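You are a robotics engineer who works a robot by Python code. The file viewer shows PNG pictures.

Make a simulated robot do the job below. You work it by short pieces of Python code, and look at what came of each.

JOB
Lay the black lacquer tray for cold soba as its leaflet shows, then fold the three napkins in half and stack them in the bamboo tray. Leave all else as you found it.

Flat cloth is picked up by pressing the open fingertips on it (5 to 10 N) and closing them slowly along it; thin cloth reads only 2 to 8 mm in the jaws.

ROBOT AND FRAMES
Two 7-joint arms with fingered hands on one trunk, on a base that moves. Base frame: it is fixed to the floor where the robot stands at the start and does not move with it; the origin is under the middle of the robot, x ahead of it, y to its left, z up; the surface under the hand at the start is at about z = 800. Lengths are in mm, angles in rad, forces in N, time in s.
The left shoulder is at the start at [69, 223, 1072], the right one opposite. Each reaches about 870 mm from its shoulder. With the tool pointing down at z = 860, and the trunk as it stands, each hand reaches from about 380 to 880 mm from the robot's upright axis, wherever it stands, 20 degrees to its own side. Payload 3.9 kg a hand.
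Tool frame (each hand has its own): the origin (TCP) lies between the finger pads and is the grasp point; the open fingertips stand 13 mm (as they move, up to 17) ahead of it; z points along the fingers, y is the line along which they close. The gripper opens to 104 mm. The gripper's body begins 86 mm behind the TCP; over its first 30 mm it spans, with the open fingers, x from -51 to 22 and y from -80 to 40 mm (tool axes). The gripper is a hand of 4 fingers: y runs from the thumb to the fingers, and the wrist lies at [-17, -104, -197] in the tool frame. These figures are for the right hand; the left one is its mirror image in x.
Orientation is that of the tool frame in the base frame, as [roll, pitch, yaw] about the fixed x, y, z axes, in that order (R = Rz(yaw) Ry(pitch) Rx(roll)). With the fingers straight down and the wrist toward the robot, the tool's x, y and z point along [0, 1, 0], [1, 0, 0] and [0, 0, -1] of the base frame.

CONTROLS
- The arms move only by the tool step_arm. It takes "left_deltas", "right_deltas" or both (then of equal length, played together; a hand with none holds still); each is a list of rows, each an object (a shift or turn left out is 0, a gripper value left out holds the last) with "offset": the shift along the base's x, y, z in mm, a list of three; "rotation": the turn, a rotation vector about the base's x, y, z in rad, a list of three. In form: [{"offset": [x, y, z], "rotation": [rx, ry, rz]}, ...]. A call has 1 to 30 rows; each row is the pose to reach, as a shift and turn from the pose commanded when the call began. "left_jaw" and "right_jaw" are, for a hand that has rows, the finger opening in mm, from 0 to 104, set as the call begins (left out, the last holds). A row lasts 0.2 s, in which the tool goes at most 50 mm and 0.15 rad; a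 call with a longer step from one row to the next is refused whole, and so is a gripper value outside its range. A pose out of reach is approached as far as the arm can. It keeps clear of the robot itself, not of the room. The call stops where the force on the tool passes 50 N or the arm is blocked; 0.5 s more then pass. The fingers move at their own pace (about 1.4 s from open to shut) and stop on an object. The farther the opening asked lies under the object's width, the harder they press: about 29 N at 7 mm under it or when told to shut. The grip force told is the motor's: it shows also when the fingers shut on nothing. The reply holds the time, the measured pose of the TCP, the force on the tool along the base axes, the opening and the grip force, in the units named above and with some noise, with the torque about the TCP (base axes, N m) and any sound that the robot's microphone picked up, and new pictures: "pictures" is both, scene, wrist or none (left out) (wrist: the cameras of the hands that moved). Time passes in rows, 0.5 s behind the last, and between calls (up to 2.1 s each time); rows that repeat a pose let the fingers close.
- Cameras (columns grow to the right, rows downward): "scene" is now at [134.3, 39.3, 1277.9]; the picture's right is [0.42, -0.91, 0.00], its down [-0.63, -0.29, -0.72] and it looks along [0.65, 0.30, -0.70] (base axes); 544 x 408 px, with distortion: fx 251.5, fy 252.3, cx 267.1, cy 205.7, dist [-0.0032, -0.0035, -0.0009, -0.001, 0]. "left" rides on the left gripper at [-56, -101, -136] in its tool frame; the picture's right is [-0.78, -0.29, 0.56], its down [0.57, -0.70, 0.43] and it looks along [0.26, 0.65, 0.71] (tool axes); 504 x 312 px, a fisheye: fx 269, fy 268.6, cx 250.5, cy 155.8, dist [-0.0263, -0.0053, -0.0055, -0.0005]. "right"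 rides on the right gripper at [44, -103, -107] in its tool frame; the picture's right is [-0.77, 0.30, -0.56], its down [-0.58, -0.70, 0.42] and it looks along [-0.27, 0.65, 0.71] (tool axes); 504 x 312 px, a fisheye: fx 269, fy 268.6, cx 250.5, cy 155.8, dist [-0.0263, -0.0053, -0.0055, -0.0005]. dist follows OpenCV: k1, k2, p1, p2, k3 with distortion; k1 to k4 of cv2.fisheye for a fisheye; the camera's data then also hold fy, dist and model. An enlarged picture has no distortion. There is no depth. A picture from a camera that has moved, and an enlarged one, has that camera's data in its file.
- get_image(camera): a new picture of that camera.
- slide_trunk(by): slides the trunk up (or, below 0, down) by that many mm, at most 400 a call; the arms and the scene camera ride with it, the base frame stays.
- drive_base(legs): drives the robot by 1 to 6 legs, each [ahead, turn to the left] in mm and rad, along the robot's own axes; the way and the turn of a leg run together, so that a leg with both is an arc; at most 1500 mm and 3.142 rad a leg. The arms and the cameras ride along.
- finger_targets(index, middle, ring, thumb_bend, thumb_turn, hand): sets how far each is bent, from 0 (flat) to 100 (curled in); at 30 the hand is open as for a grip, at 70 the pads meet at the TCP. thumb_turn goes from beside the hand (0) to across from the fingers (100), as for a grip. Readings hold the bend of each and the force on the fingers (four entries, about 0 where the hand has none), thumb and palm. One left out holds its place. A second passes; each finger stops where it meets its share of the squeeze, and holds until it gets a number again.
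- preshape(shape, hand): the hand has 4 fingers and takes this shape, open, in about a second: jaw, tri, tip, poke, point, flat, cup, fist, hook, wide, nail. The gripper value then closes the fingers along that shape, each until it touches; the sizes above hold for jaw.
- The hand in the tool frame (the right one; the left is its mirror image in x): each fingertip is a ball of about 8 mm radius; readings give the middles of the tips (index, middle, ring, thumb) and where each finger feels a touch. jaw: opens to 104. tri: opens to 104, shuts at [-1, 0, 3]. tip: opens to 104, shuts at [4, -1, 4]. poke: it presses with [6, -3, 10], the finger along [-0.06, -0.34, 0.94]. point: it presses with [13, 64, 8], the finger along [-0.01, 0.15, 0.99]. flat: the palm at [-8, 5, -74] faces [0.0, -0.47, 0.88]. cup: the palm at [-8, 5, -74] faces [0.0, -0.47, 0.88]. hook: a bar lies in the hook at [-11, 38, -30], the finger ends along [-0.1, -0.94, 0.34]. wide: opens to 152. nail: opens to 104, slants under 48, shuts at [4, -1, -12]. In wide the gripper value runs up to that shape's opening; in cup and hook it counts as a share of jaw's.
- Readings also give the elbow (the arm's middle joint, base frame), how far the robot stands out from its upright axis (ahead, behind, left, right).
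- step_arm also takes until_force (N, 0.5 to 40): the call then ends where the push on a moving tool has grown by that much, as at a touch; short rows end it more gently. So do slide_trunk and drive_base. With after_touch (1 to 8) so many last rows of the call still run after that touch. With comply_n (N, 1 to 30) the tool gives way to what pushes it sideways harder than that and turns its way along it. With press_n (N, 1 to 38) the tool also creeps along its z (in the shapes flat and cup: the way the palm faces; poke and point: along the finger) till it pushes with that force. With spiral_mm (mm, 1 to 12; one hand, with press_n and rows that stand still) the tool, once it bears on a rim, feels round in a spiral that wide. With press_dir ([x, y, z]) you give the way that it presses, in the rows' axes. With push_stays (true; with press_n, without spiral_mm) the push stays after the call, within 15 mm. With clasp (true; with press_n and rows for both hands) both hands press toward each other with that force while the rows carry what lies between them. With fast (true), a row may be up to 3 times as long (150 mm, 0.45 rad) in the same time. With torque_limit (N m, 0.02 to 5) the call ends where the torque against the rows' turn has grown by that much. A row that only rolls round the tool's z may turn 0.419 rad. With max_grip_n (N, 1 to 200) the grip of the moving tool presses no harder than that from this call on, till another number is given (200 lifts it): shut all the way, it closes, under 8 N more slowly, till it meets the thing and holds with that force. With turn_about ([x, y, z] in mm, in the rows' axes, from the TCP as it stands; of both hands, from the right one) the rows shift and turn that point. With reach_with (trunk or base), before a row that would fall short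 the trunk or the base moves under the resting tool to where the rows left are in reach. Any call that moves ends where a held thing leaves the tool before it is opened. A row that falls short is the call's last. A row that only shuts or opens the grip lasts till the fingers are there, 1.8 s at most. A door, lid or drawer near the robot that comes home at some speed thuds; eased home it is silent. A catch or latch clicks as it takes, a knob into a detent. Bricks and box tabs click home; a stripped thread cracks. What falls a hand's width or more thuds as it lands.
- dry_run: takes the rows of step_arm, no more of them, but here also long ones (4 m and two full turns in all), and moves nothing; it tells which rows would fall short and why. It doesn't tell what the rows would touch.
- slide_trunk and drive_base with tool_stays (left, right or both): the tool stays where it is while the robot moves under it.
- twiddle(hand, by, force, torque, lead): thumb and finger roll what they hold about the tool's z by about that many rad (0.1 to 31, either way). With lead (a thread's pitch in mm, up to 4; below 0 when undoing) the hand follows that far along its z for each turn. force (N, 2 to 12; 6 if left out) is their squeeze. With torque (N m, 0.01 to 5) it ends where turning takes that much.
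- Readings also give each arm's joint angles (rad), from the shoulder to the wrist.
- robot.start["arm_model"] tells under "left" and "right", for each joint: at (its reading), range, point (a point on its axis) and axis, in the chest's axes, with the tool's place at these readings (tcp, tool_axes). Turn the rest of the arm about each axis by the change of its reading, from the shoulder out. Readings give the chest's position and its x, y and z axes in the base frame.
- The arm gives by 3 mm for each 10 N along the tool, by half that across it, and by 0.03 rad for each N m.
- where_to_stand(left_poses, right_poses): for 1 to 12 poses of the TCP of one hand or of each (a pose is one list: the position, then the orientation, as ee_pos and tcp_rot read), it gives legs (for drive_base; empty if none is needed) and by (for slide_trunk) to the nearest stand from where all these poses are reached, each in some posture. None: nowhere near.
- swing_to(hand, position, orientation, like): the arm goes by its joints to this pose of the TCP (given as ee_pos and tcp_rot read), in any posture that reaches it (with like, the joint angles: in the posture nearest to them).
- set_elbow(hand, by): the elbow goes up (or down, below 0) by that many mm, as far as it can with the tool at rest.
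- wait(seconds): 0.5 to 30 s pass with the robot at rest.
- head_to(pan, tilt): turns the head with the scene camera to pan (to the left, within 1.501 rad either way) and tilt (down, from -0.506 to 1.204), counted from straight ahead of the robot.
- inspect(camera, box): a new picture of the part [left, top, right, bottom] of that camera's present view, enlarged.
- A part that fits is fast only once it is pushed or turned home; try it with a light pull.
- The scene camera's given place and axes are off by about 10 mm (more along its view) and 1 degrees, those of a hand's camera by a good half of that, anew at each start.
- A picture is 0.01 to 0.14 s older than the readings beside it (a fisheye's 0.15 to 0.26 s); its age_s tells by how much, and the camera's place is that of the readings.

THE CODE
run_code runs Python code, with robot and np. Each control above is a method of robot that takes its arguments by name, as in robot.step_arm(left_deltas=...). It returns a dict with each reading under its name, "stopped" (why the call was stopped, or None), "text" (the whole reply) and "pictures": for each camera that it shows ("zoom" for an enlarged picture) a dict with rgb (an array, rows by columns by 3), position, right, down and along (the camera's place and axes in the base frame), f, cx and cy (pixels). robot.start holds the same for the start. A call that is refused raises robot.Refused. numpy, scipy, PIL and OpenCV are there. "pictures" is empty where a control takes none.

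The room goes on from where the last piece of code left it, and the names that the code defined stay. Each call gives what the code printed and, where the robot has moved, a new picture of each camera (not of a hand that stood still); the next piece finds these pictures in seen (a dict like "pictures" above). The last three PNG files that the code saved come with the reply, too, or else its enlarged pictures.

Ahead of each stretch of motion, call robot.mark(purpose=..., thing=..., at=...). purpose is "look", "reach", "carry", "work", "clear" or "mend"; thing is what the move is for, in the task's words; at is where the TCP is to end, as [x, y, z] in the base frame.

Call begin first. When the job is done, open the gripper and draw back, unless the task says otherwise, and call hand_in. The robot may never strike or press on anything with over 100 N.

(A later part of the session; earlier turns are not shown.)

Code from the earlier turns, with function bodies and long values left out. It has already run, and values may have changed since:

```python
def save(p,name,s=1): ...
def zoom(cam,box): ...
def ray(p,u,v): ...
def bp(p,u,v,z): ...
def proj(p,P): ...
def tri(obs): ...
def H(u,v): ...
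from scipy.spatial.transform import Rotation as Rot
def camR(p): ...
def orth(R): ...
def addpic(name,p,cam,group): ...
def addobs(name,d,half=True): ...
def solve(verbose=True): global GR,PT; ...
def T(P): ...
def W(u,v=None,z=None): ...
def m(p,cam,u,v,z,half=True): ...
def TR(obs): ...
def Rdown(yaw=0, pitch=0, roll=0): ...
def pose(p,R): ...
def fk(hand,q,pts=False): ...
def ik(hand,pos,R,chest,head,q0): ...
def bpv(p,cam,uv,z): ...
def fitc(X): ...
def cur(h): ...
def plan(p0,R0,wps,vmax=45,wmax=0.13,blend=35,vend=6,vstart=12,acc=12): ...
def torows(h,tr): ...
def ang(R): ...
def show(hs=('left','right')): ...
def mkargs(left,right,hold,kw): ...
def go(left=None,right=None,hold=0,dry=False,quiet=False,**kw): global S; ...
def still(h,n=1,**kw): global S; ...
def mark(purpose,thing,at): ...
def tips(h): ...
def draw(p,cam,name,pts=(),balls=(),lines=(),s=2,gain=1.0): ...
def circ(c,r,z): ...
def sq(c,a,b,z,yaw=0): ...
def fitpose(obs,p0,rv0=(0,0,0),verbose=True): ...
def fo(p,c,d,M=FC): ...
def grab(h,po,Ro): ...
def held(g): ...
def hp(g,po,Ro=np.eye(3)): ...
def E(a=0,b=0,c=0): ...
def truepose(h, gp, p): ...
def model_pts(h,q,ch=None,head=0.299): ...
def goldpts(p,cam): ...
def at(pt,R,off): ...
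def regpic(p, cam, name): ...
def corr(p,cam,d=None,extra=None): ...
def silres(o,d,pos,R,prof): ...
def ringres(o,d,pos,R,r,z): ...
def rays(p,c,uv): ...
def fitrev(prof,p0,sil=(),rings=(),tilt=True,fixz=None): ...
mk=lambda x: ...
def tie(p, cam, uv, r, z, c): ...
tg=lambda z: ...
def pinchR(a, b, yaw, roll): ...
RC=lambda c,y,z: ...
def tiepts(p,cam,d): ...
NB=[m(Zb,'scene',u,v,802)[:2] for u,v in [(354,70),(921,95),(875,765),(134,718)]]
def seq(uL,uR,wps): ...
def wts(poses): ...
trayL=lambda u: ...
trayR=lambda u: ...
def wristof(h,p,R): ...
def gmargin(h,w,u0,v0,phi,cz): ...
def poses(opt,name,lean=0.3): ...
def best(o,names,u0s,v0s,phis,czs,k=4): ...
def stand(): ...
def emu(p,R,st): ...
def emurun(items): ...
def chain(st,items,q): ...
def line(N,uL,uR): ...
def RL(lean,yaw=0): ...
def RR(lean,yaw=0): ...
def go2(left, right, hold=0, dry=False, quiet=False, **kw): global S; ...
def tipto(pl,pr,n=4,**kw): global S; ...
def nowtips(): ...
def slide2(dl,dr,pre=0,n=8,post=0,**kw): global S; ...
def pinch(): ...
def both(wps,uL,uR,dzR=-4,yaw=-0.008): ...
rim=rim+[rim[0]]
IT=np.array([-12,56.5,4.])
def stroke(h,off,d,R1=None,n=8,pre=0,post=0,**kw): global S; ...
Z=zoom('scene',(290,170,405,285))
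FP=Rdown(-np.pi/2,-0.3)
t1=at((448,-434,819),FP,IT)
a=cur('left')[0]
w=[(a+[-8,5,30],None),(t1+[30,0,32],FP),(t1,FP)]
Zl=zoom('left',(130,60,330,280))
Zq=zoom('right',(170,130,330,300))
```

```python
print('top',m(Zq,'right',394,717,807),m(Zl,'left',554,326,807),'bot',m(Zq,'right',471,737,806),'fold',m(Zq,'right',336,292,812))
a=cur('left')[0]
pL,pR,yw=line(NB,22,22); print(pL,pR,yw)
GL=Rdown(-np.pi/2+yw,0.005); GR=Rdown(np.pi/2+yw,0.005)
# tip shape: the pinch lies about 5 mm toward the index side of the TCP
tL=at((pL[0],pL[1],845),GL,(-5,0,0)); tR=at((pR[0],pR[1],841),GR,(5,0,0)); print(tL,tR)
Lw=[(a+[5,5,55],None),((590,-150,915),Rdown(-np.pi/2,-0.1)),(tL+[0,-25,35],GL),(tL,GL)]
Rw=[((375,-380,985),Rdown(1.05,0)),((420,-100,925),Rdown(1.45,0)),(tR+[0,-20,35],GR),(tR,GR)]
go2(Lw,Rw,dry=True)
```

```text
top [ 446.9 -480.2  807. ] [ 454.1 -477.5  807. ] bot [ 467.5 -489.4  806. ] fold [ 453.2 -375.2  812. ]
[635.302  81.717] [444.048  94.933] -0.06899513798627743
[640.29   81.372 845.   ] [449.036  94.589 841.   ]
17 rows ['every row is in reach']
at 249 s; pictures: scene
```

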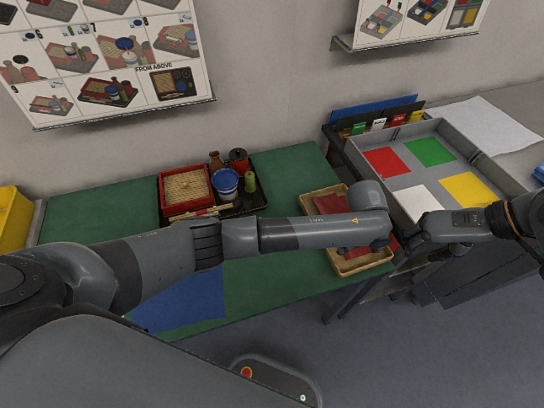

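```python
mark('reach','blue napkin',(tL[0],tL[1],815))
go2(Lw,Rw,left_jaw=48)
S=robot.preshape(shape='tip',hand='right'); show(); print(S['left_fingertips'],S['right_fingertips'])
Z=zoom('scene',(290,170,405,285)); draw(Z,'scene','a.png',gain=1.6,lines=[rim])
Zb=zoom('scene',(115,215,255,345)); draw(Zb,'scene','b.png',gain=1.6,lines=[[tuple(p)+(802,) for p in NB+[NB[0]]]])
```

```text
left [639.5  81.5 844.1] yaw -1.639 z-axis(0.001,-0.000) F [ 0.2 -0.8 -0.1] M [ 0.09  0.01 -0.03] gap 48.3 grip 0.0 ff [0.1, 0.0, 0.0, 0.0, 0.0, 0.0] elbow [ 422.  387. 1200.]
right [449.2  94.7 841.2] yaw 1.503 z-axis(-0.003,0.011) F [-0.1 -0.1  0. ] M [ 0.02 -0.02 -0.01] gap 26.5 grip 0.0 ff [0.0, 0.0, 0.0, 0.0, 0.0, 0.1] elbow [ 237. -285. 1048.]
["left joints allow a turn about the tool's z of: [2.967, -1.396]", "right joints allow a turn about the tool's z of: [0.873, -0.349]"]
left [639.8  81.7 843.8] yaw -1.639 z-axis(0.000,0.002) F [ 0.3 -0.8  0.2] M [ 0.11  0.02 -0.04] gap 48.3 grip 0.0 ff [0.1, 0.1, 0.0, 0.0, 0.0, 0.1] elbow [ 422.  387. 1200.]
right [449.3  94.6 841.2] yaw 1.501 z-axis(-0.002,0.011) F [ 0.2 -0.1  0.1] M [0.01 0.02 0.01] gap 97.1 grip 0.0 ff [0.0, 0.0, 0.1, 0.1, 0.0, 0.0] elbow [ 237. -285. 1048.]
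[[-9.6, 31.3, 3.1], [10.8, -3.8, -44.8], [30.4, -7.3, -53.2], [-0.2, -33.0, 2.6]] [[12.1, 56.4, 2.8], [-11.3, -4.4, -43.6], [-29.6, -7.0, -53.6], [-0.2, -58.1, 1.0]]
at 254 s; pictures: scene, right, left, a.png, b.png
```

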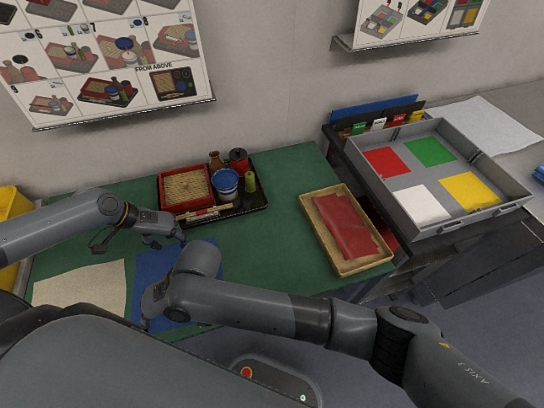

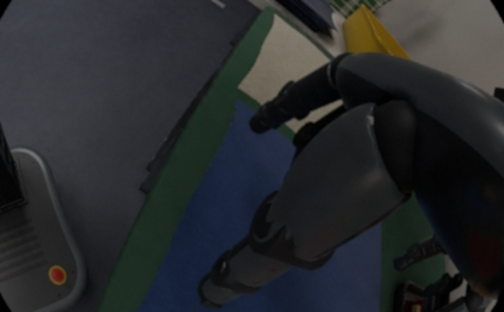

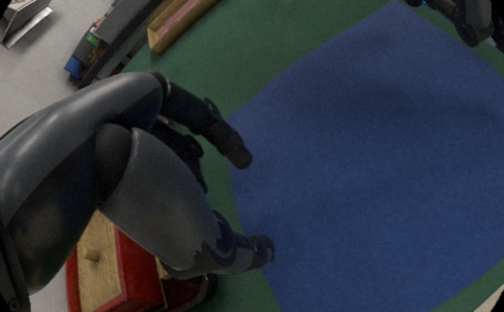

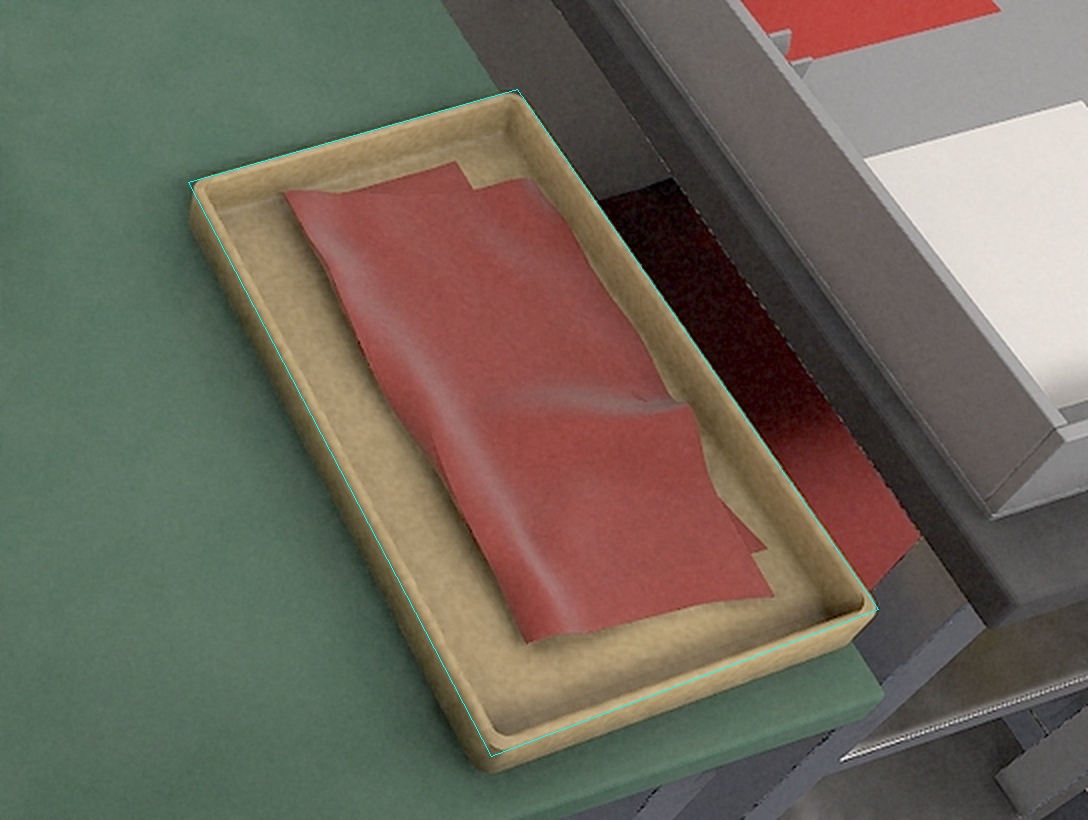

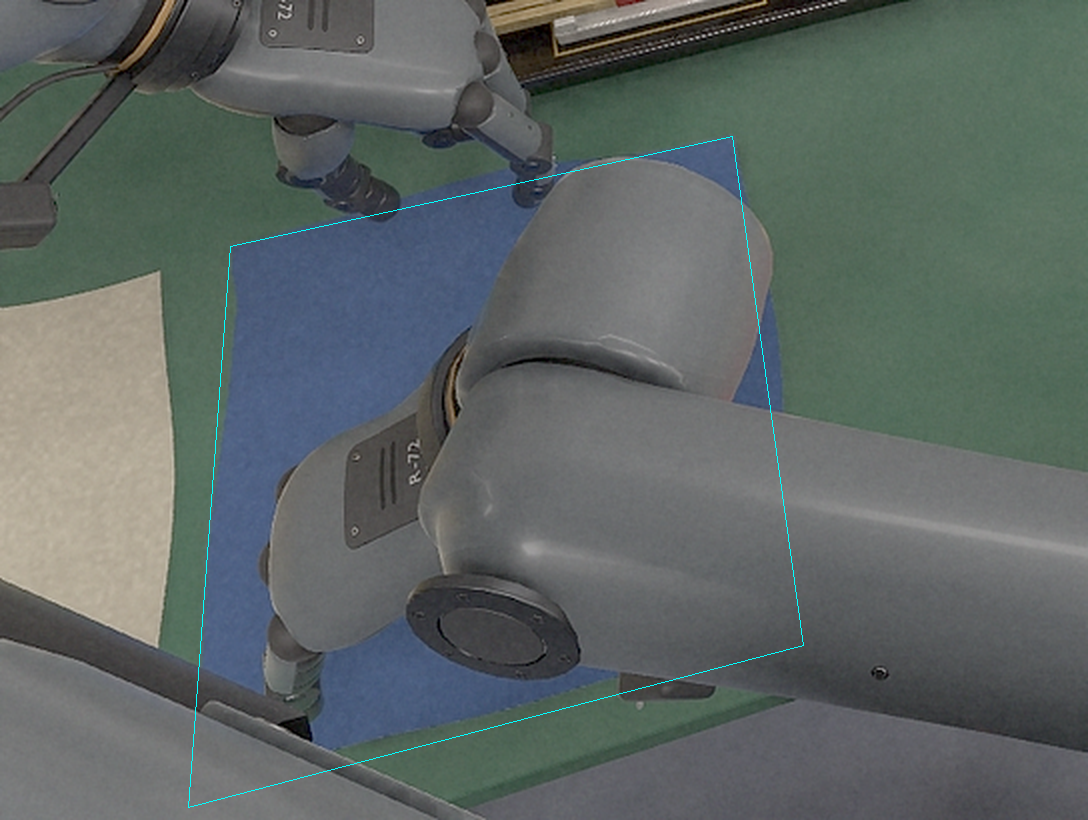

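```python
for n,(u,v,z) in dict(topfar=(530,179,809),botfar=(457,162,806),notch=(473,190,807),topnear=(774,597,807),botnear=(767,549,806),foldfar=(285,192,812),foldnear=(527,643,812),wr=(690,405,815)).items(): print(n,m(Z,'scene',u,v,z))
FP=Rdown(-1.25,-0.3)
t1=at((645,-430,821),FP,IT); print(t1)
a,b=cur('left')[0],cur('right')[0]
Lw=[(a+[-5,-30,55],None),(t1+[-5,40,50],FP),(t1,FP)]
Rw=[(b+[0,-30,40],None),((445,-215,885),Rdown(1.45,0))]
go2(Lw,Rw,dry=True)
go2(Lw+[(at((678,-472,815),FP,IT),FP)],Rw,dry=True)
```

```text
topfar [ 669.2 -486.1  809. ]
botfar [ 691.  -459.6  806. ]
notch [ 672.7 -458.5  807. ]
topnear [ 447.6 -478.4  807. ]
botnear [ 467.5 -488.1  806. ]
foldfar [ 695.2 -371.3  812. ]
foldnear [ 458.4 -371.8  812. ]
wr [ 533.9 -488.7  815. ]
[ 639.741 -376.115  841.518]
15 rows ['every row is in reach']
16 rows ['every row is in reach']
at 254 s; pictures: scene
```

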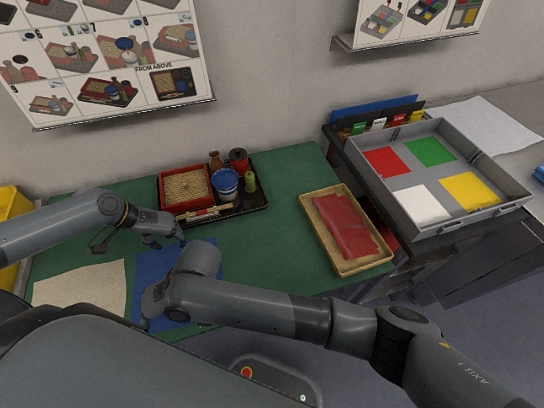

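```python
t1=at((648,-442,821),FP,IT)
Lw=[(a+[-5,-30,55],None),(t1+[-5,40,50],FP),(t1,FP)]
mark('mend','red napkin',at((668,-418,815),FP,IT))
go2(Lw,Rw,left_jaw=104,vend=4)
stroke('left',IT,(9,14,0),n=5,pre=5,press_n=2.5,press_dir=[0,0,-1])
Zl=zoom('left',(150,60,350,260)); draw(Zl,'left','b.png',gain=2.0,pts=[(669.2,-486.1,809),(691,-459.6,806),(695.2,-371.3,812)])
```

```text
left [ 643.1 -388.7  842.1] yaw -1.249 z-axis(-0.093,0.284) F [ 0.7 -0.7  0.3] M [ 0.12  0.08 -0.03] gap 95.9 grip 0.0 ff [0.1, 0.0, 0.1, 0.0, 0.0, 0.1] elbow [ 532.  -16. 1108.]
right [ 445.1 -215.5  884.6] yaw 1.452 z-axis(-0.003,-0.001) F [-0.1 -0.2  0.2] M [ 0.01 -0.    0.  ] gap 104.0 grip 0.0 ff [0.0, 0.0, 0.0, 0.1, 0.0, 0.1] elbow [ 130. -468. 1110.]
["left joints allow a turn about the tool's z of: [0.524, -0.698]", "right joints allow a turn about the tool's z of: [2.793, -0.349]"]
left [ 651.9 -375.4  835.6] yaw -1.249 z-axis(-0.092,0.275) F [ 0.4 -1.4  2.5] M [-0.09  0.02 -0.01] gap 94.5 grip 0.0 ff [0.1, 0.0, 0.0, 0.0, 0.1, 0.0] elbow [ 535.   -3. 1103.]
["left joints allow a turn about the tool's z of: [0.698, -0.698]"]
[ 656.6 -429.   816.3]
at 261 s; pictures: scene, right, left, b.png
```

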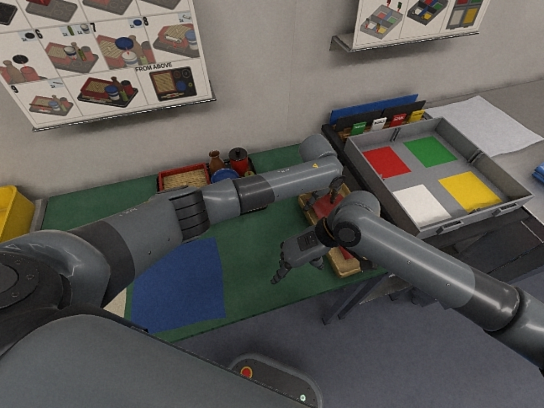

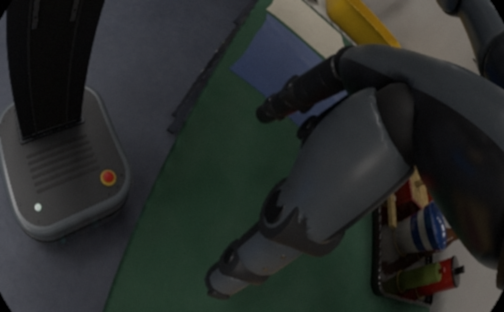

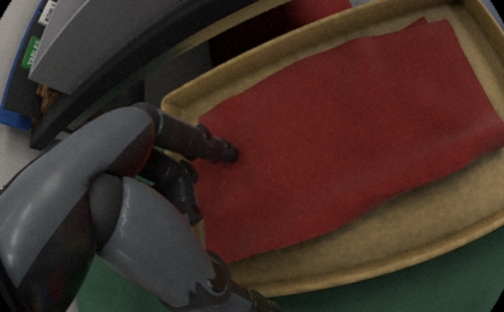

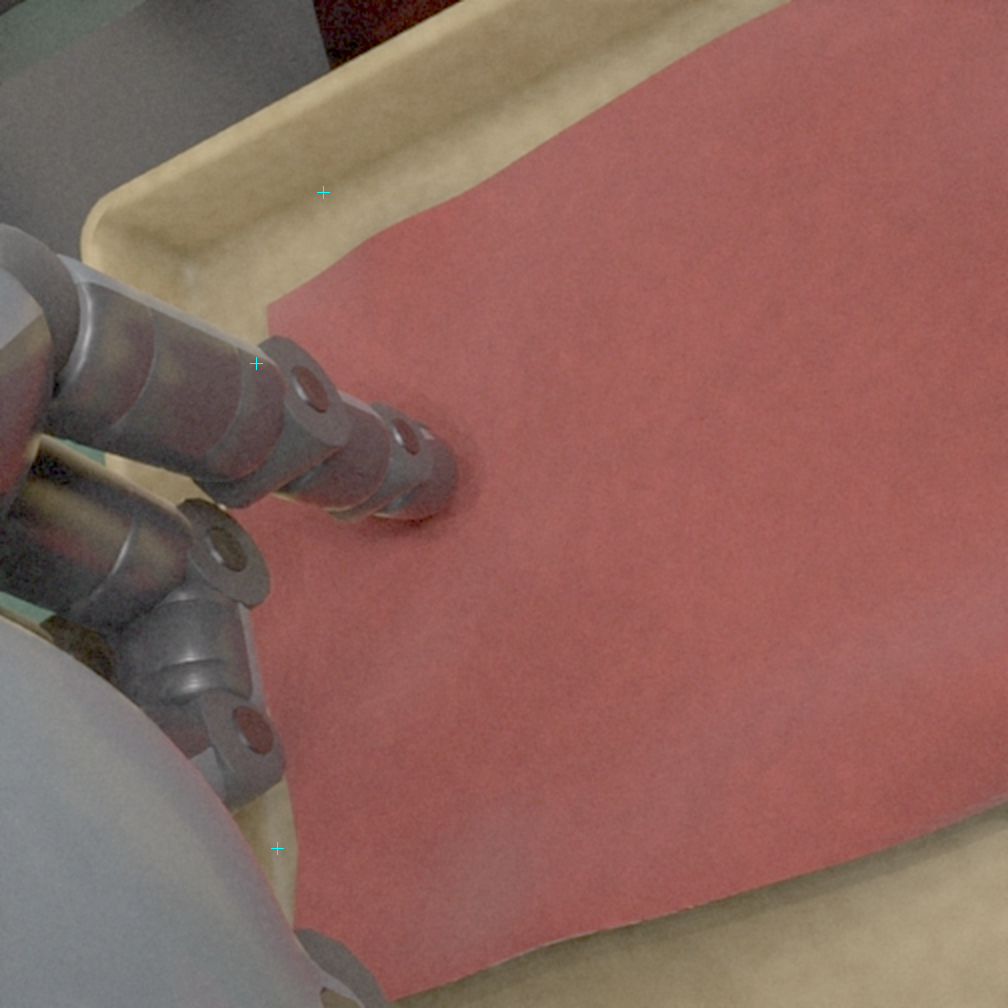

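```python
print(m(Zl,'left',268,304,807),m(Zl,'left',395,1000,810),m(Zl,'left',1000,800,810))
Z=zoom('scene',(295,170,365,235)); draw(Z,'scene','a.png',gain=1.6,pts=[(669.2,-486.1,809),(691,-459.6,806),(695.2,-371.3,812)])
```

```text
[ 686. -470.  807.] [ 678.2 -345.5  810. ] [ 583.9 -358.3  810. ]
at 263 s; pictures: a.png
```

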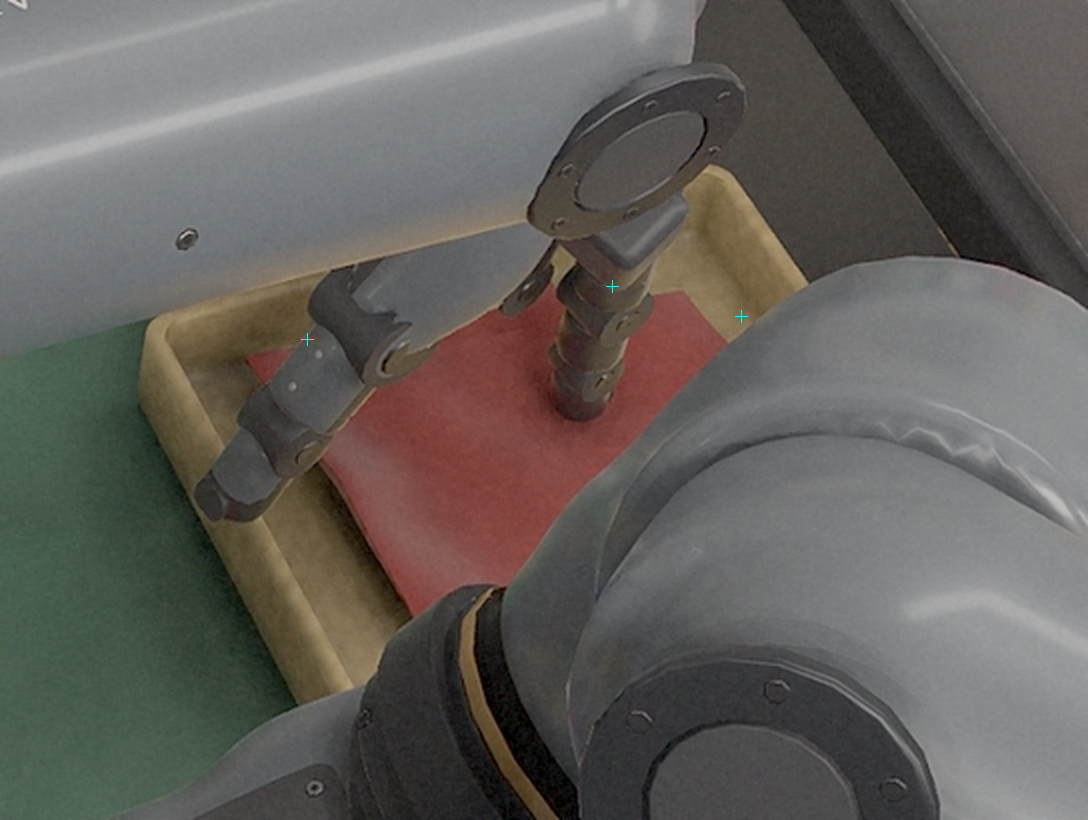

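```python
a=cur('left')[0]
go(left=[(a+[0,4,35],None),(a+[-12,50,55],Rdown(-1.4,-0.15))],blend=15)
Zl=zoom('left',(190,60,350,260)); draw(Zl,'left','b.png',gain=2.0,pts=[(686,-470,807),(691,-459.6,806)])
Z=zoom('scene',(295,170,365,235)); draw(Z,'scene','a.png',gain=1.6,pts=[(686,-470,807),(691,-459.6,806)])
```

```text
left [ 640.2 -324.6  889.2] yaw -1.404 z-axis(-0.023,0.151) F [ 0.8 -1.1  0. ] M [ 0.15  0.1  -0.06] gap 96.6 grip 0.1 ff [0.0, 0.0, 0.0, 0.0, 0.0, 0.0] elbow [ 553.   89. 1089.]
["left joints allow a turn about the tool's z of: [1.396, -0.698]"]
at 268 s; pictures: scene, left, b.png, a.png
```

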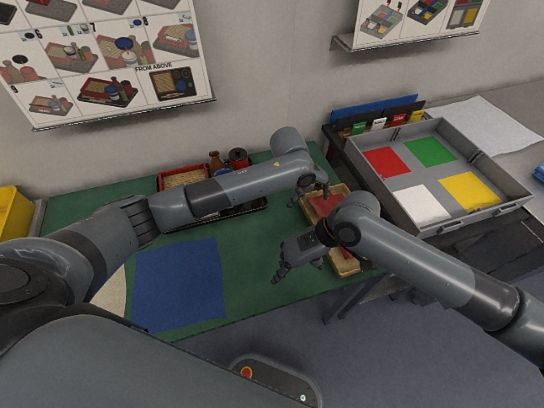

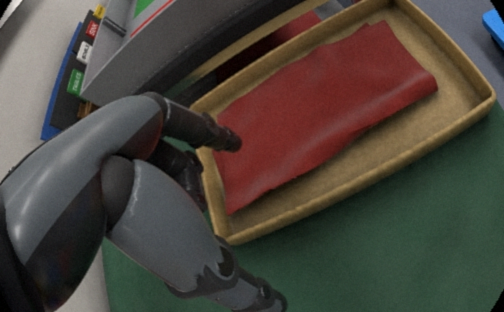

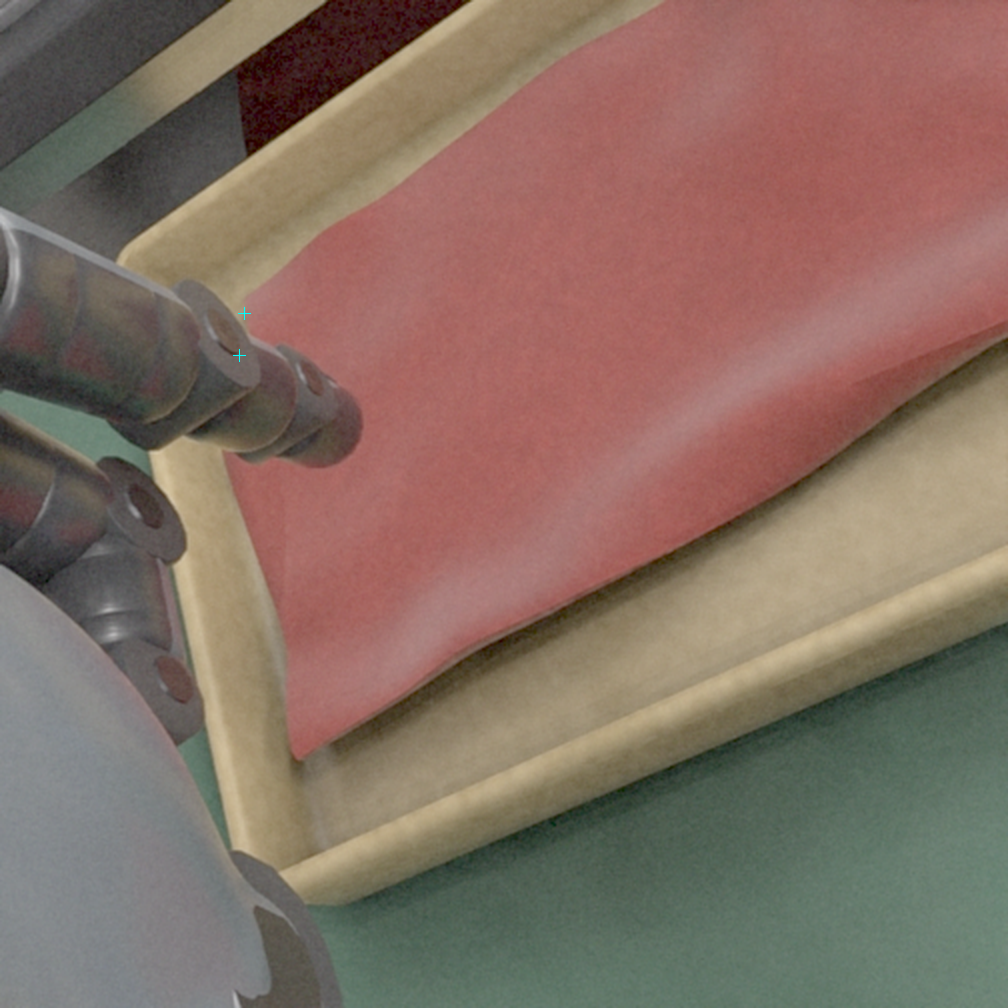

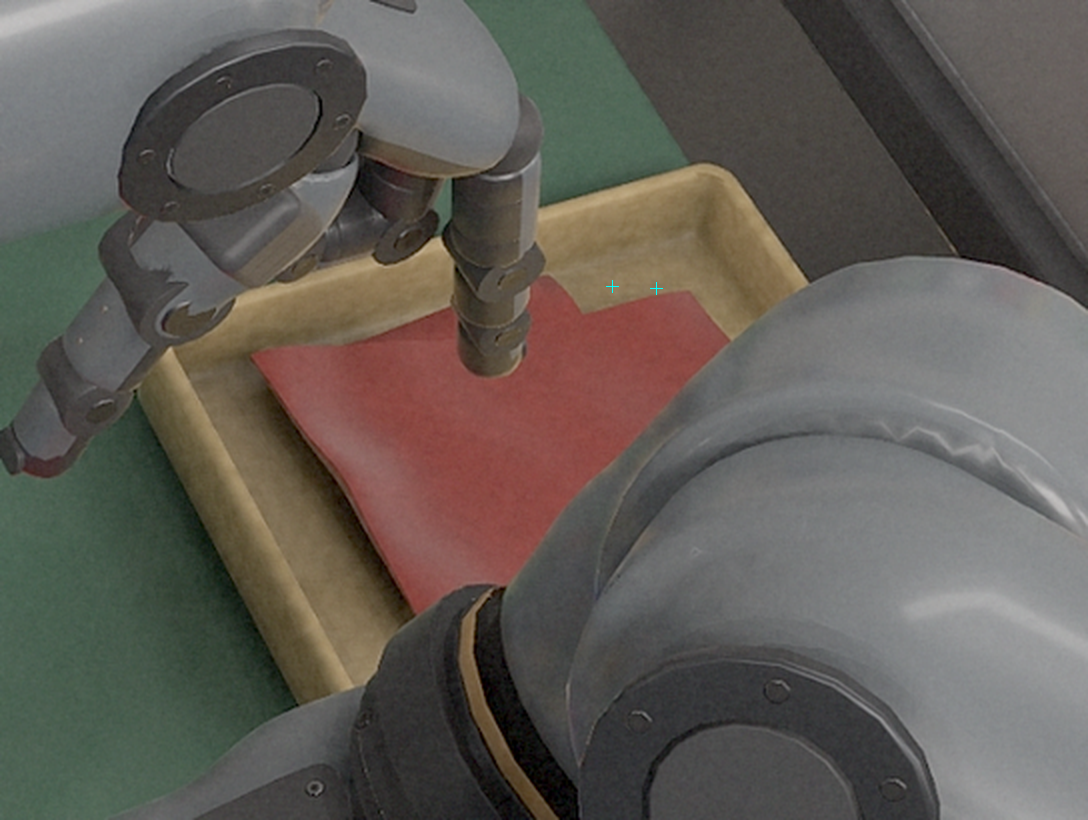

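```python
for n,(u,v,z) in dict(botfar=(551,277,807),notch=(582,316,807),topfar=(692,293,808),topedge=(400,340,809),botedge=(447,309,807),wallfoot=(620,252,805),wallfoot2=(695,232,805),rim_in=(600,205,829),rim_out=(600,192,829)).items(): print(n,m(Z,'scene',u,v,z))
for n,(u,v,z) in dict(topedge=(287,530,809),botedge=(232,480,807),botedge2=(270,600,807),rim_out=(160,500,829)).items(): print('L',n,m(Zl,'left',u,v,z))
Z2=zoom('scene',(318,183,346,205)); draw(Z2,'scene','a.png',gain=1.8)
```

```text
botfar [ 698.4 -444.7  807. ]
notch [ 683.6 -446.7  807. ]
topfar [ 681.1 -477.8  808. ]
topedge [ 689.7 -395.9  809. ]
botedge [ 696.8 -413.3  807. ]
wallfoot [ 702.  -467.6  805. ]
wallfoot2 [ 702.1 -490.4  805. ]
rim_in [ 701.9 -455.9  829. ]
rim_out [ 706.  -457.9  829. ]
L topedge [ 687.3 -404.6  809. ]
L botedge [ 700.4 -426.1  807. ]
L botedge2 [ 697.2 -391.2  807. ]
L rim_out [ 706.9 -416.   829. ]
at 270 s; pictures: a.png
```

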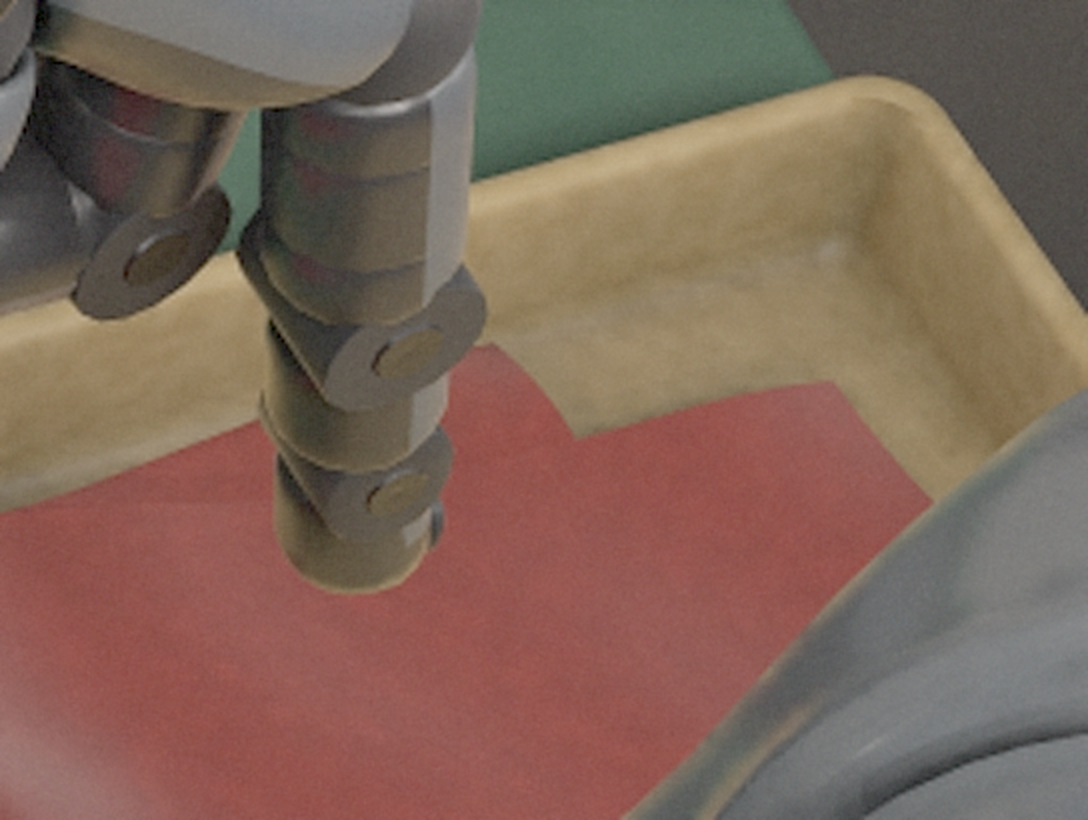

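```python
FP=Rot.from_rotvec(W(np.array([0,-0.17,0]))).as_matrix()@Rdown(-1.35,-0.38); print(ang(FP))
IT=np.array([-12,54.,4.])
t1=at((691,-432,820),FP,IT); w=[(t1+[-3,5,25],FP),(t1,FP)]
go(left=w+[(at((688,-472,815),FP,IT),FP)],dry=True)
go(left=w,blend=15,vend=4); print(tips('left'))
Zl=zoom('left',(190,100,290,200)); draw(Zl,'left','b.png',gain=2.0,pts=[(691,-432,807)],balls=[tips('left')[0]])
```

```text
yaw -1.288 z-axis(0.077,0.362)
7 rows; every row is in reach
left fingertips at the last pose, as now bent (base frame): [[798.0, -252.0, 815.0], [788.0, -210.0, 884.0], [803.0, -202.0, 896.0], [747.0, -154.0, 858.0]]
left [ 688.2 -381.3  843.9] yaw -1.284 z-axis(0.071,0.367) F [ 0.6 -0.8  0. ] M [ 0.1   0.08 -0.01] gap 96.6 grip 0.0 ff [0.0, 0.0, 0.0, 0.0, 0.1, 0.0] elbow [ 532.  -35. 1124.]
["left joints allow a turn about the tool's z of: [0.349, -0.873]"]
[[ 693.4 -435.6  819.7]
 [ 694.4 -391.9  888.5]
 [ 711.7 -387.4  900.6]
 [ 671.9 -326.6  862.7]]
at 274 s; pictures: scene, left, b.png
```

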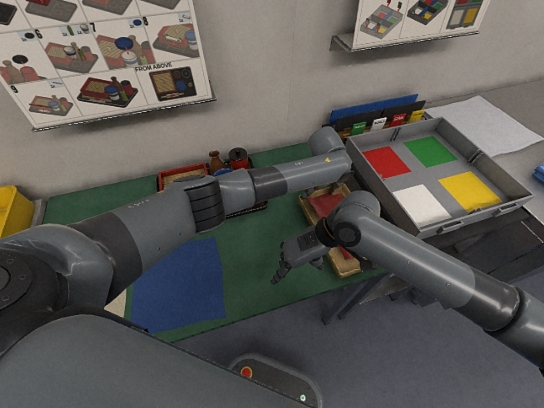

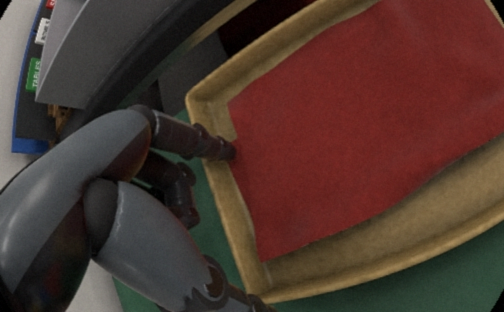

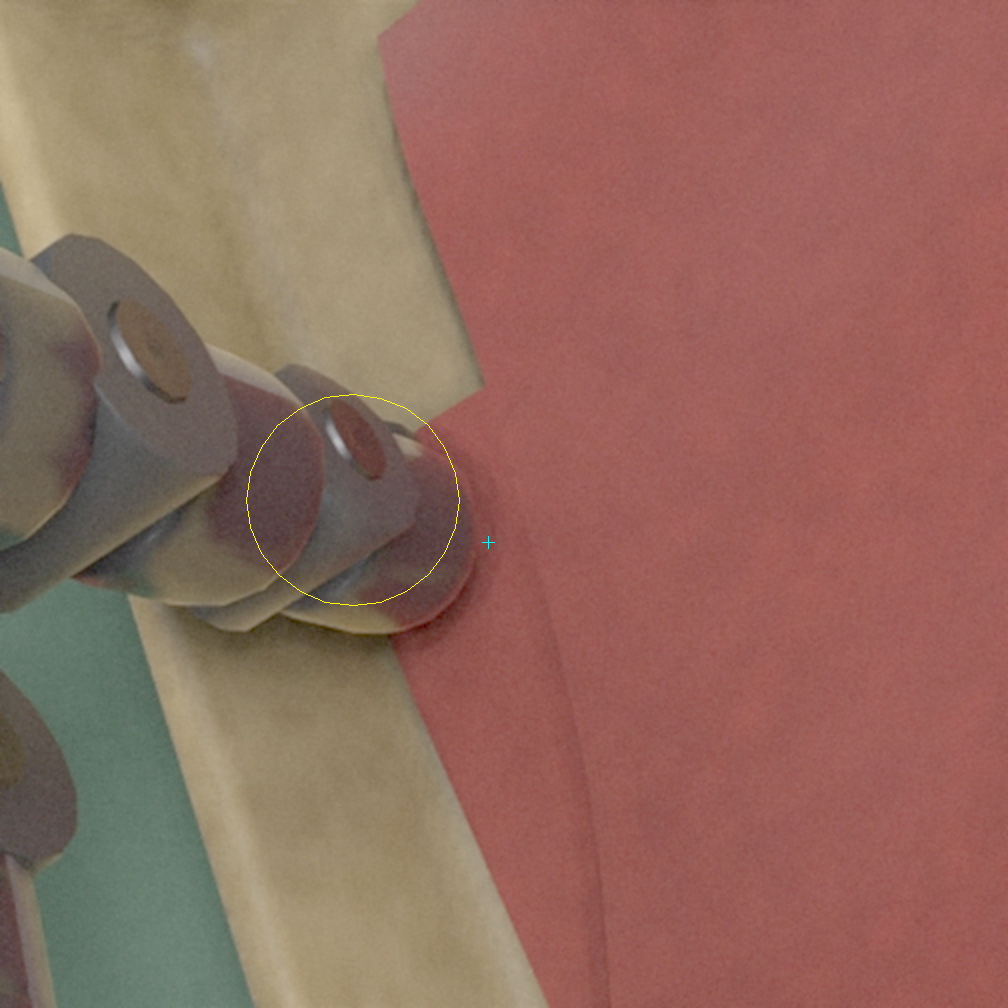

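```python
stroke('left',IT,(-2,-38,0),n=9,pre=5,press_n=2.5,press_dir=[0,0,-1])
Zl=zoom('left',(170,70,330,230)); draw(Zl,'left','b.png',gain=2.0)
Z=zoom('scene',(295,170,365,235)); draw(Z,'scene','a.png',gain=1.6,lines=[rim])
```

```text
left [ 686.2 -420.   839.2] yaw -1.284 z-axis(0.072,0.363) F [ 0.3 -0.4  2.4] M [-0.02  0.05 -0.02] gap 94.5 grip 0.1 ff [0.2, 0.0, 0.1, 0.0, 0.0, 0.1] elbow [ 494.  -98. 1154.]
["left joints allow a turn about the tool's z of: [0.0, -0.524]"]
[ 691.5 -474.4  815.2]
at 281 s; pictures: scene, left, b.png, a.png
```

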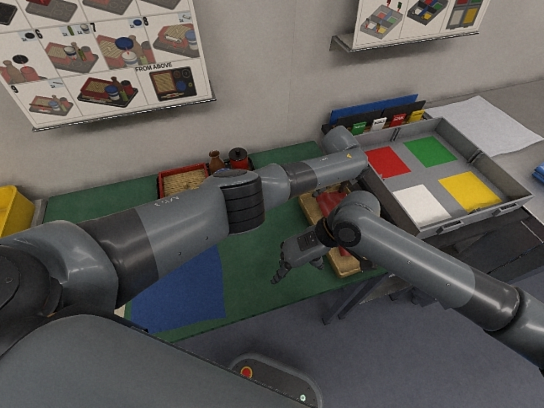

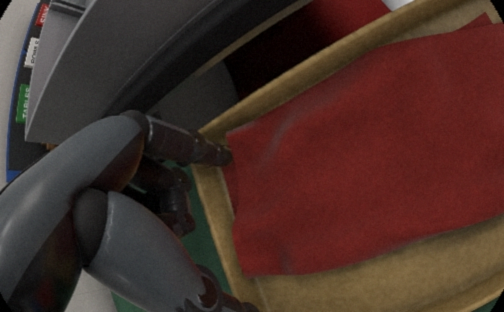

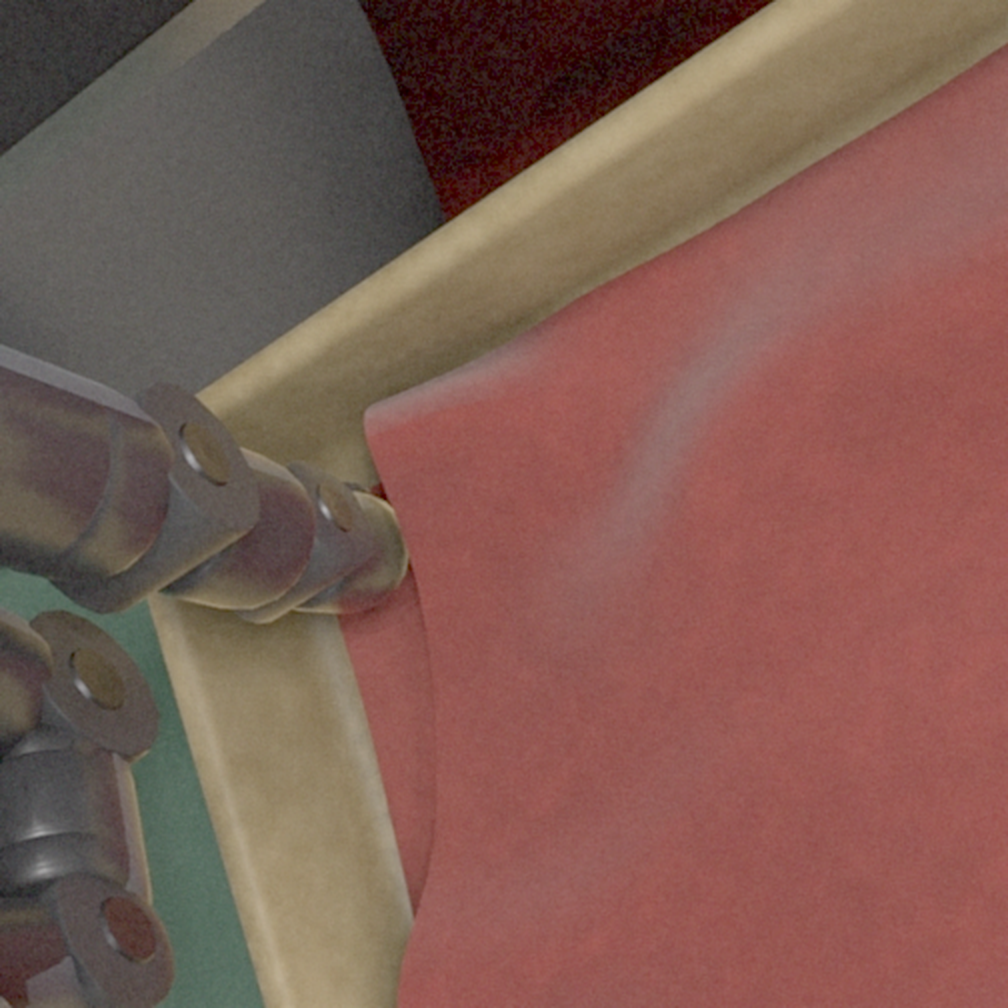

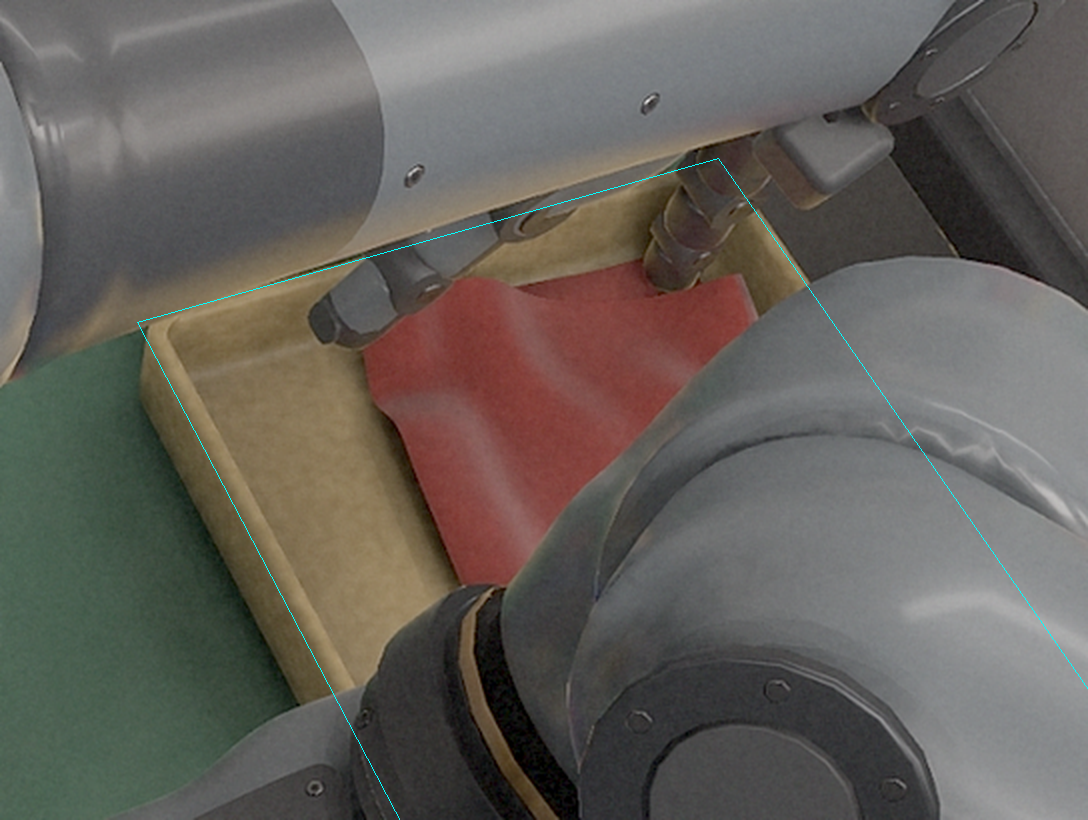

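```python
a,b=cur('left')[0],cur('right')[0]
pL,pR,yw=line(NB,22,22)
GL=Rdown(-np.pi/2+yw,0.006); GR=Rdown(np.pi/2+yw,0.004)
tL=at((pL[0],pL[1],822),GL,(-5,-0.8,0)); tR=at((pR[0],pR[1],819),GR,(5,-0.8,0)); print(tL,tR)
Lw=[(a+[-3,5,50],None),((645,-200,905),Rdown(-1.5,-0.1)),(tL+[0,-20,40],GL),(tL,GL)]
Rw=[((446,-120,890),Rdown(1.47,0)),(tR+[0,-20,40],GR),(tR,GR)]
go2(Lw,Rw,dry=True,blend=25)
mark('reach','blue napkin',(tL[0],tL[1],815))
go2(Lw,Rw,blend=25,left_jaw=48,right_jaw=48)
tipto(0,0,n=5,press_n=6)
print(tips('left')[[0,3]],tips('right')[[0,3]])
Z=zoom('scene',(290,170,405,285)); draw(Z,'scene','a.png',gain=1.6,lines=[rim])
Zb=zoom('scene',(115,215,255,345)); draw(Zb,'scene','b.png',gain=1.6,lines=[[tuple(p)+(802,) for p in NB+[NB[0]]]])
```

```text
[640.235  80.574 822.005] [449.091  95.387 819.003]
16 rows ['every row is in reach']
left [639.4  81.6 821.5] yaw -1.641 z-axis(-0.004,-0.004) F [ 0.7 -0.5 -0.2] M [ 0.03  0.07 -0.08] gap 47.1 grip 0.0 ff [0.0, 0.0, 0.0, 0.1, 0.1, 0.0] elbow [ 429.  382. 1193.]
right [449.6  95.6 818.1] yaw 1.498 z-axis(0.002,0.003) F [ 0.1 -0.3  0.1] M [0.06 0.01 0.01] gap 46.7 grip 0.0 ff [0.0, 0.0, 0.0, 0.0, 0.0, 0.0] elbow [ 260. -296. 1070.]
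["left joints allow a turn about the tool's z of: [2.967, -1.396]", "right joints allow a turn about the tool's z of: [1.047, -0.524]"]
left [640.   80.7 814.4] yaw -1.642 z-axis(-0.003,-0.008) F [-0.6  0.2  6.4] M [ 0.02  0.15 -0.12] gap 47.6 grip 0.0 ff [0.1, 0.1, 0.0, 0.0, 1.2, 0.1] elbow [ 429.  380. 1187.]
right [449.5  96.3 809.8] yaw 1.496 z-axis(0.003,0.001) F [ 0.7 -0.7  6. ] M [-0.09 -0.01 -0.03] gap 46.9 grip 0.1 ff [0.1, 0.0, 0.0, 0.0, 0.0, 0.0] elbow [ 259. -293. 1068.]
["left joints allow a turn about the tool's z of: [2.967, -1.396]", "right joints allow a turn about the tool's z of: [1.047, -0.349]"]
[[628.3  51.8 810.9]
 [642.7 113.6 812.1]] [[441.8 126.8 805.7]
 [447.1  63.8 807. ]]
at 289 s; pictures: scene, right, left, a.png, b.png
```

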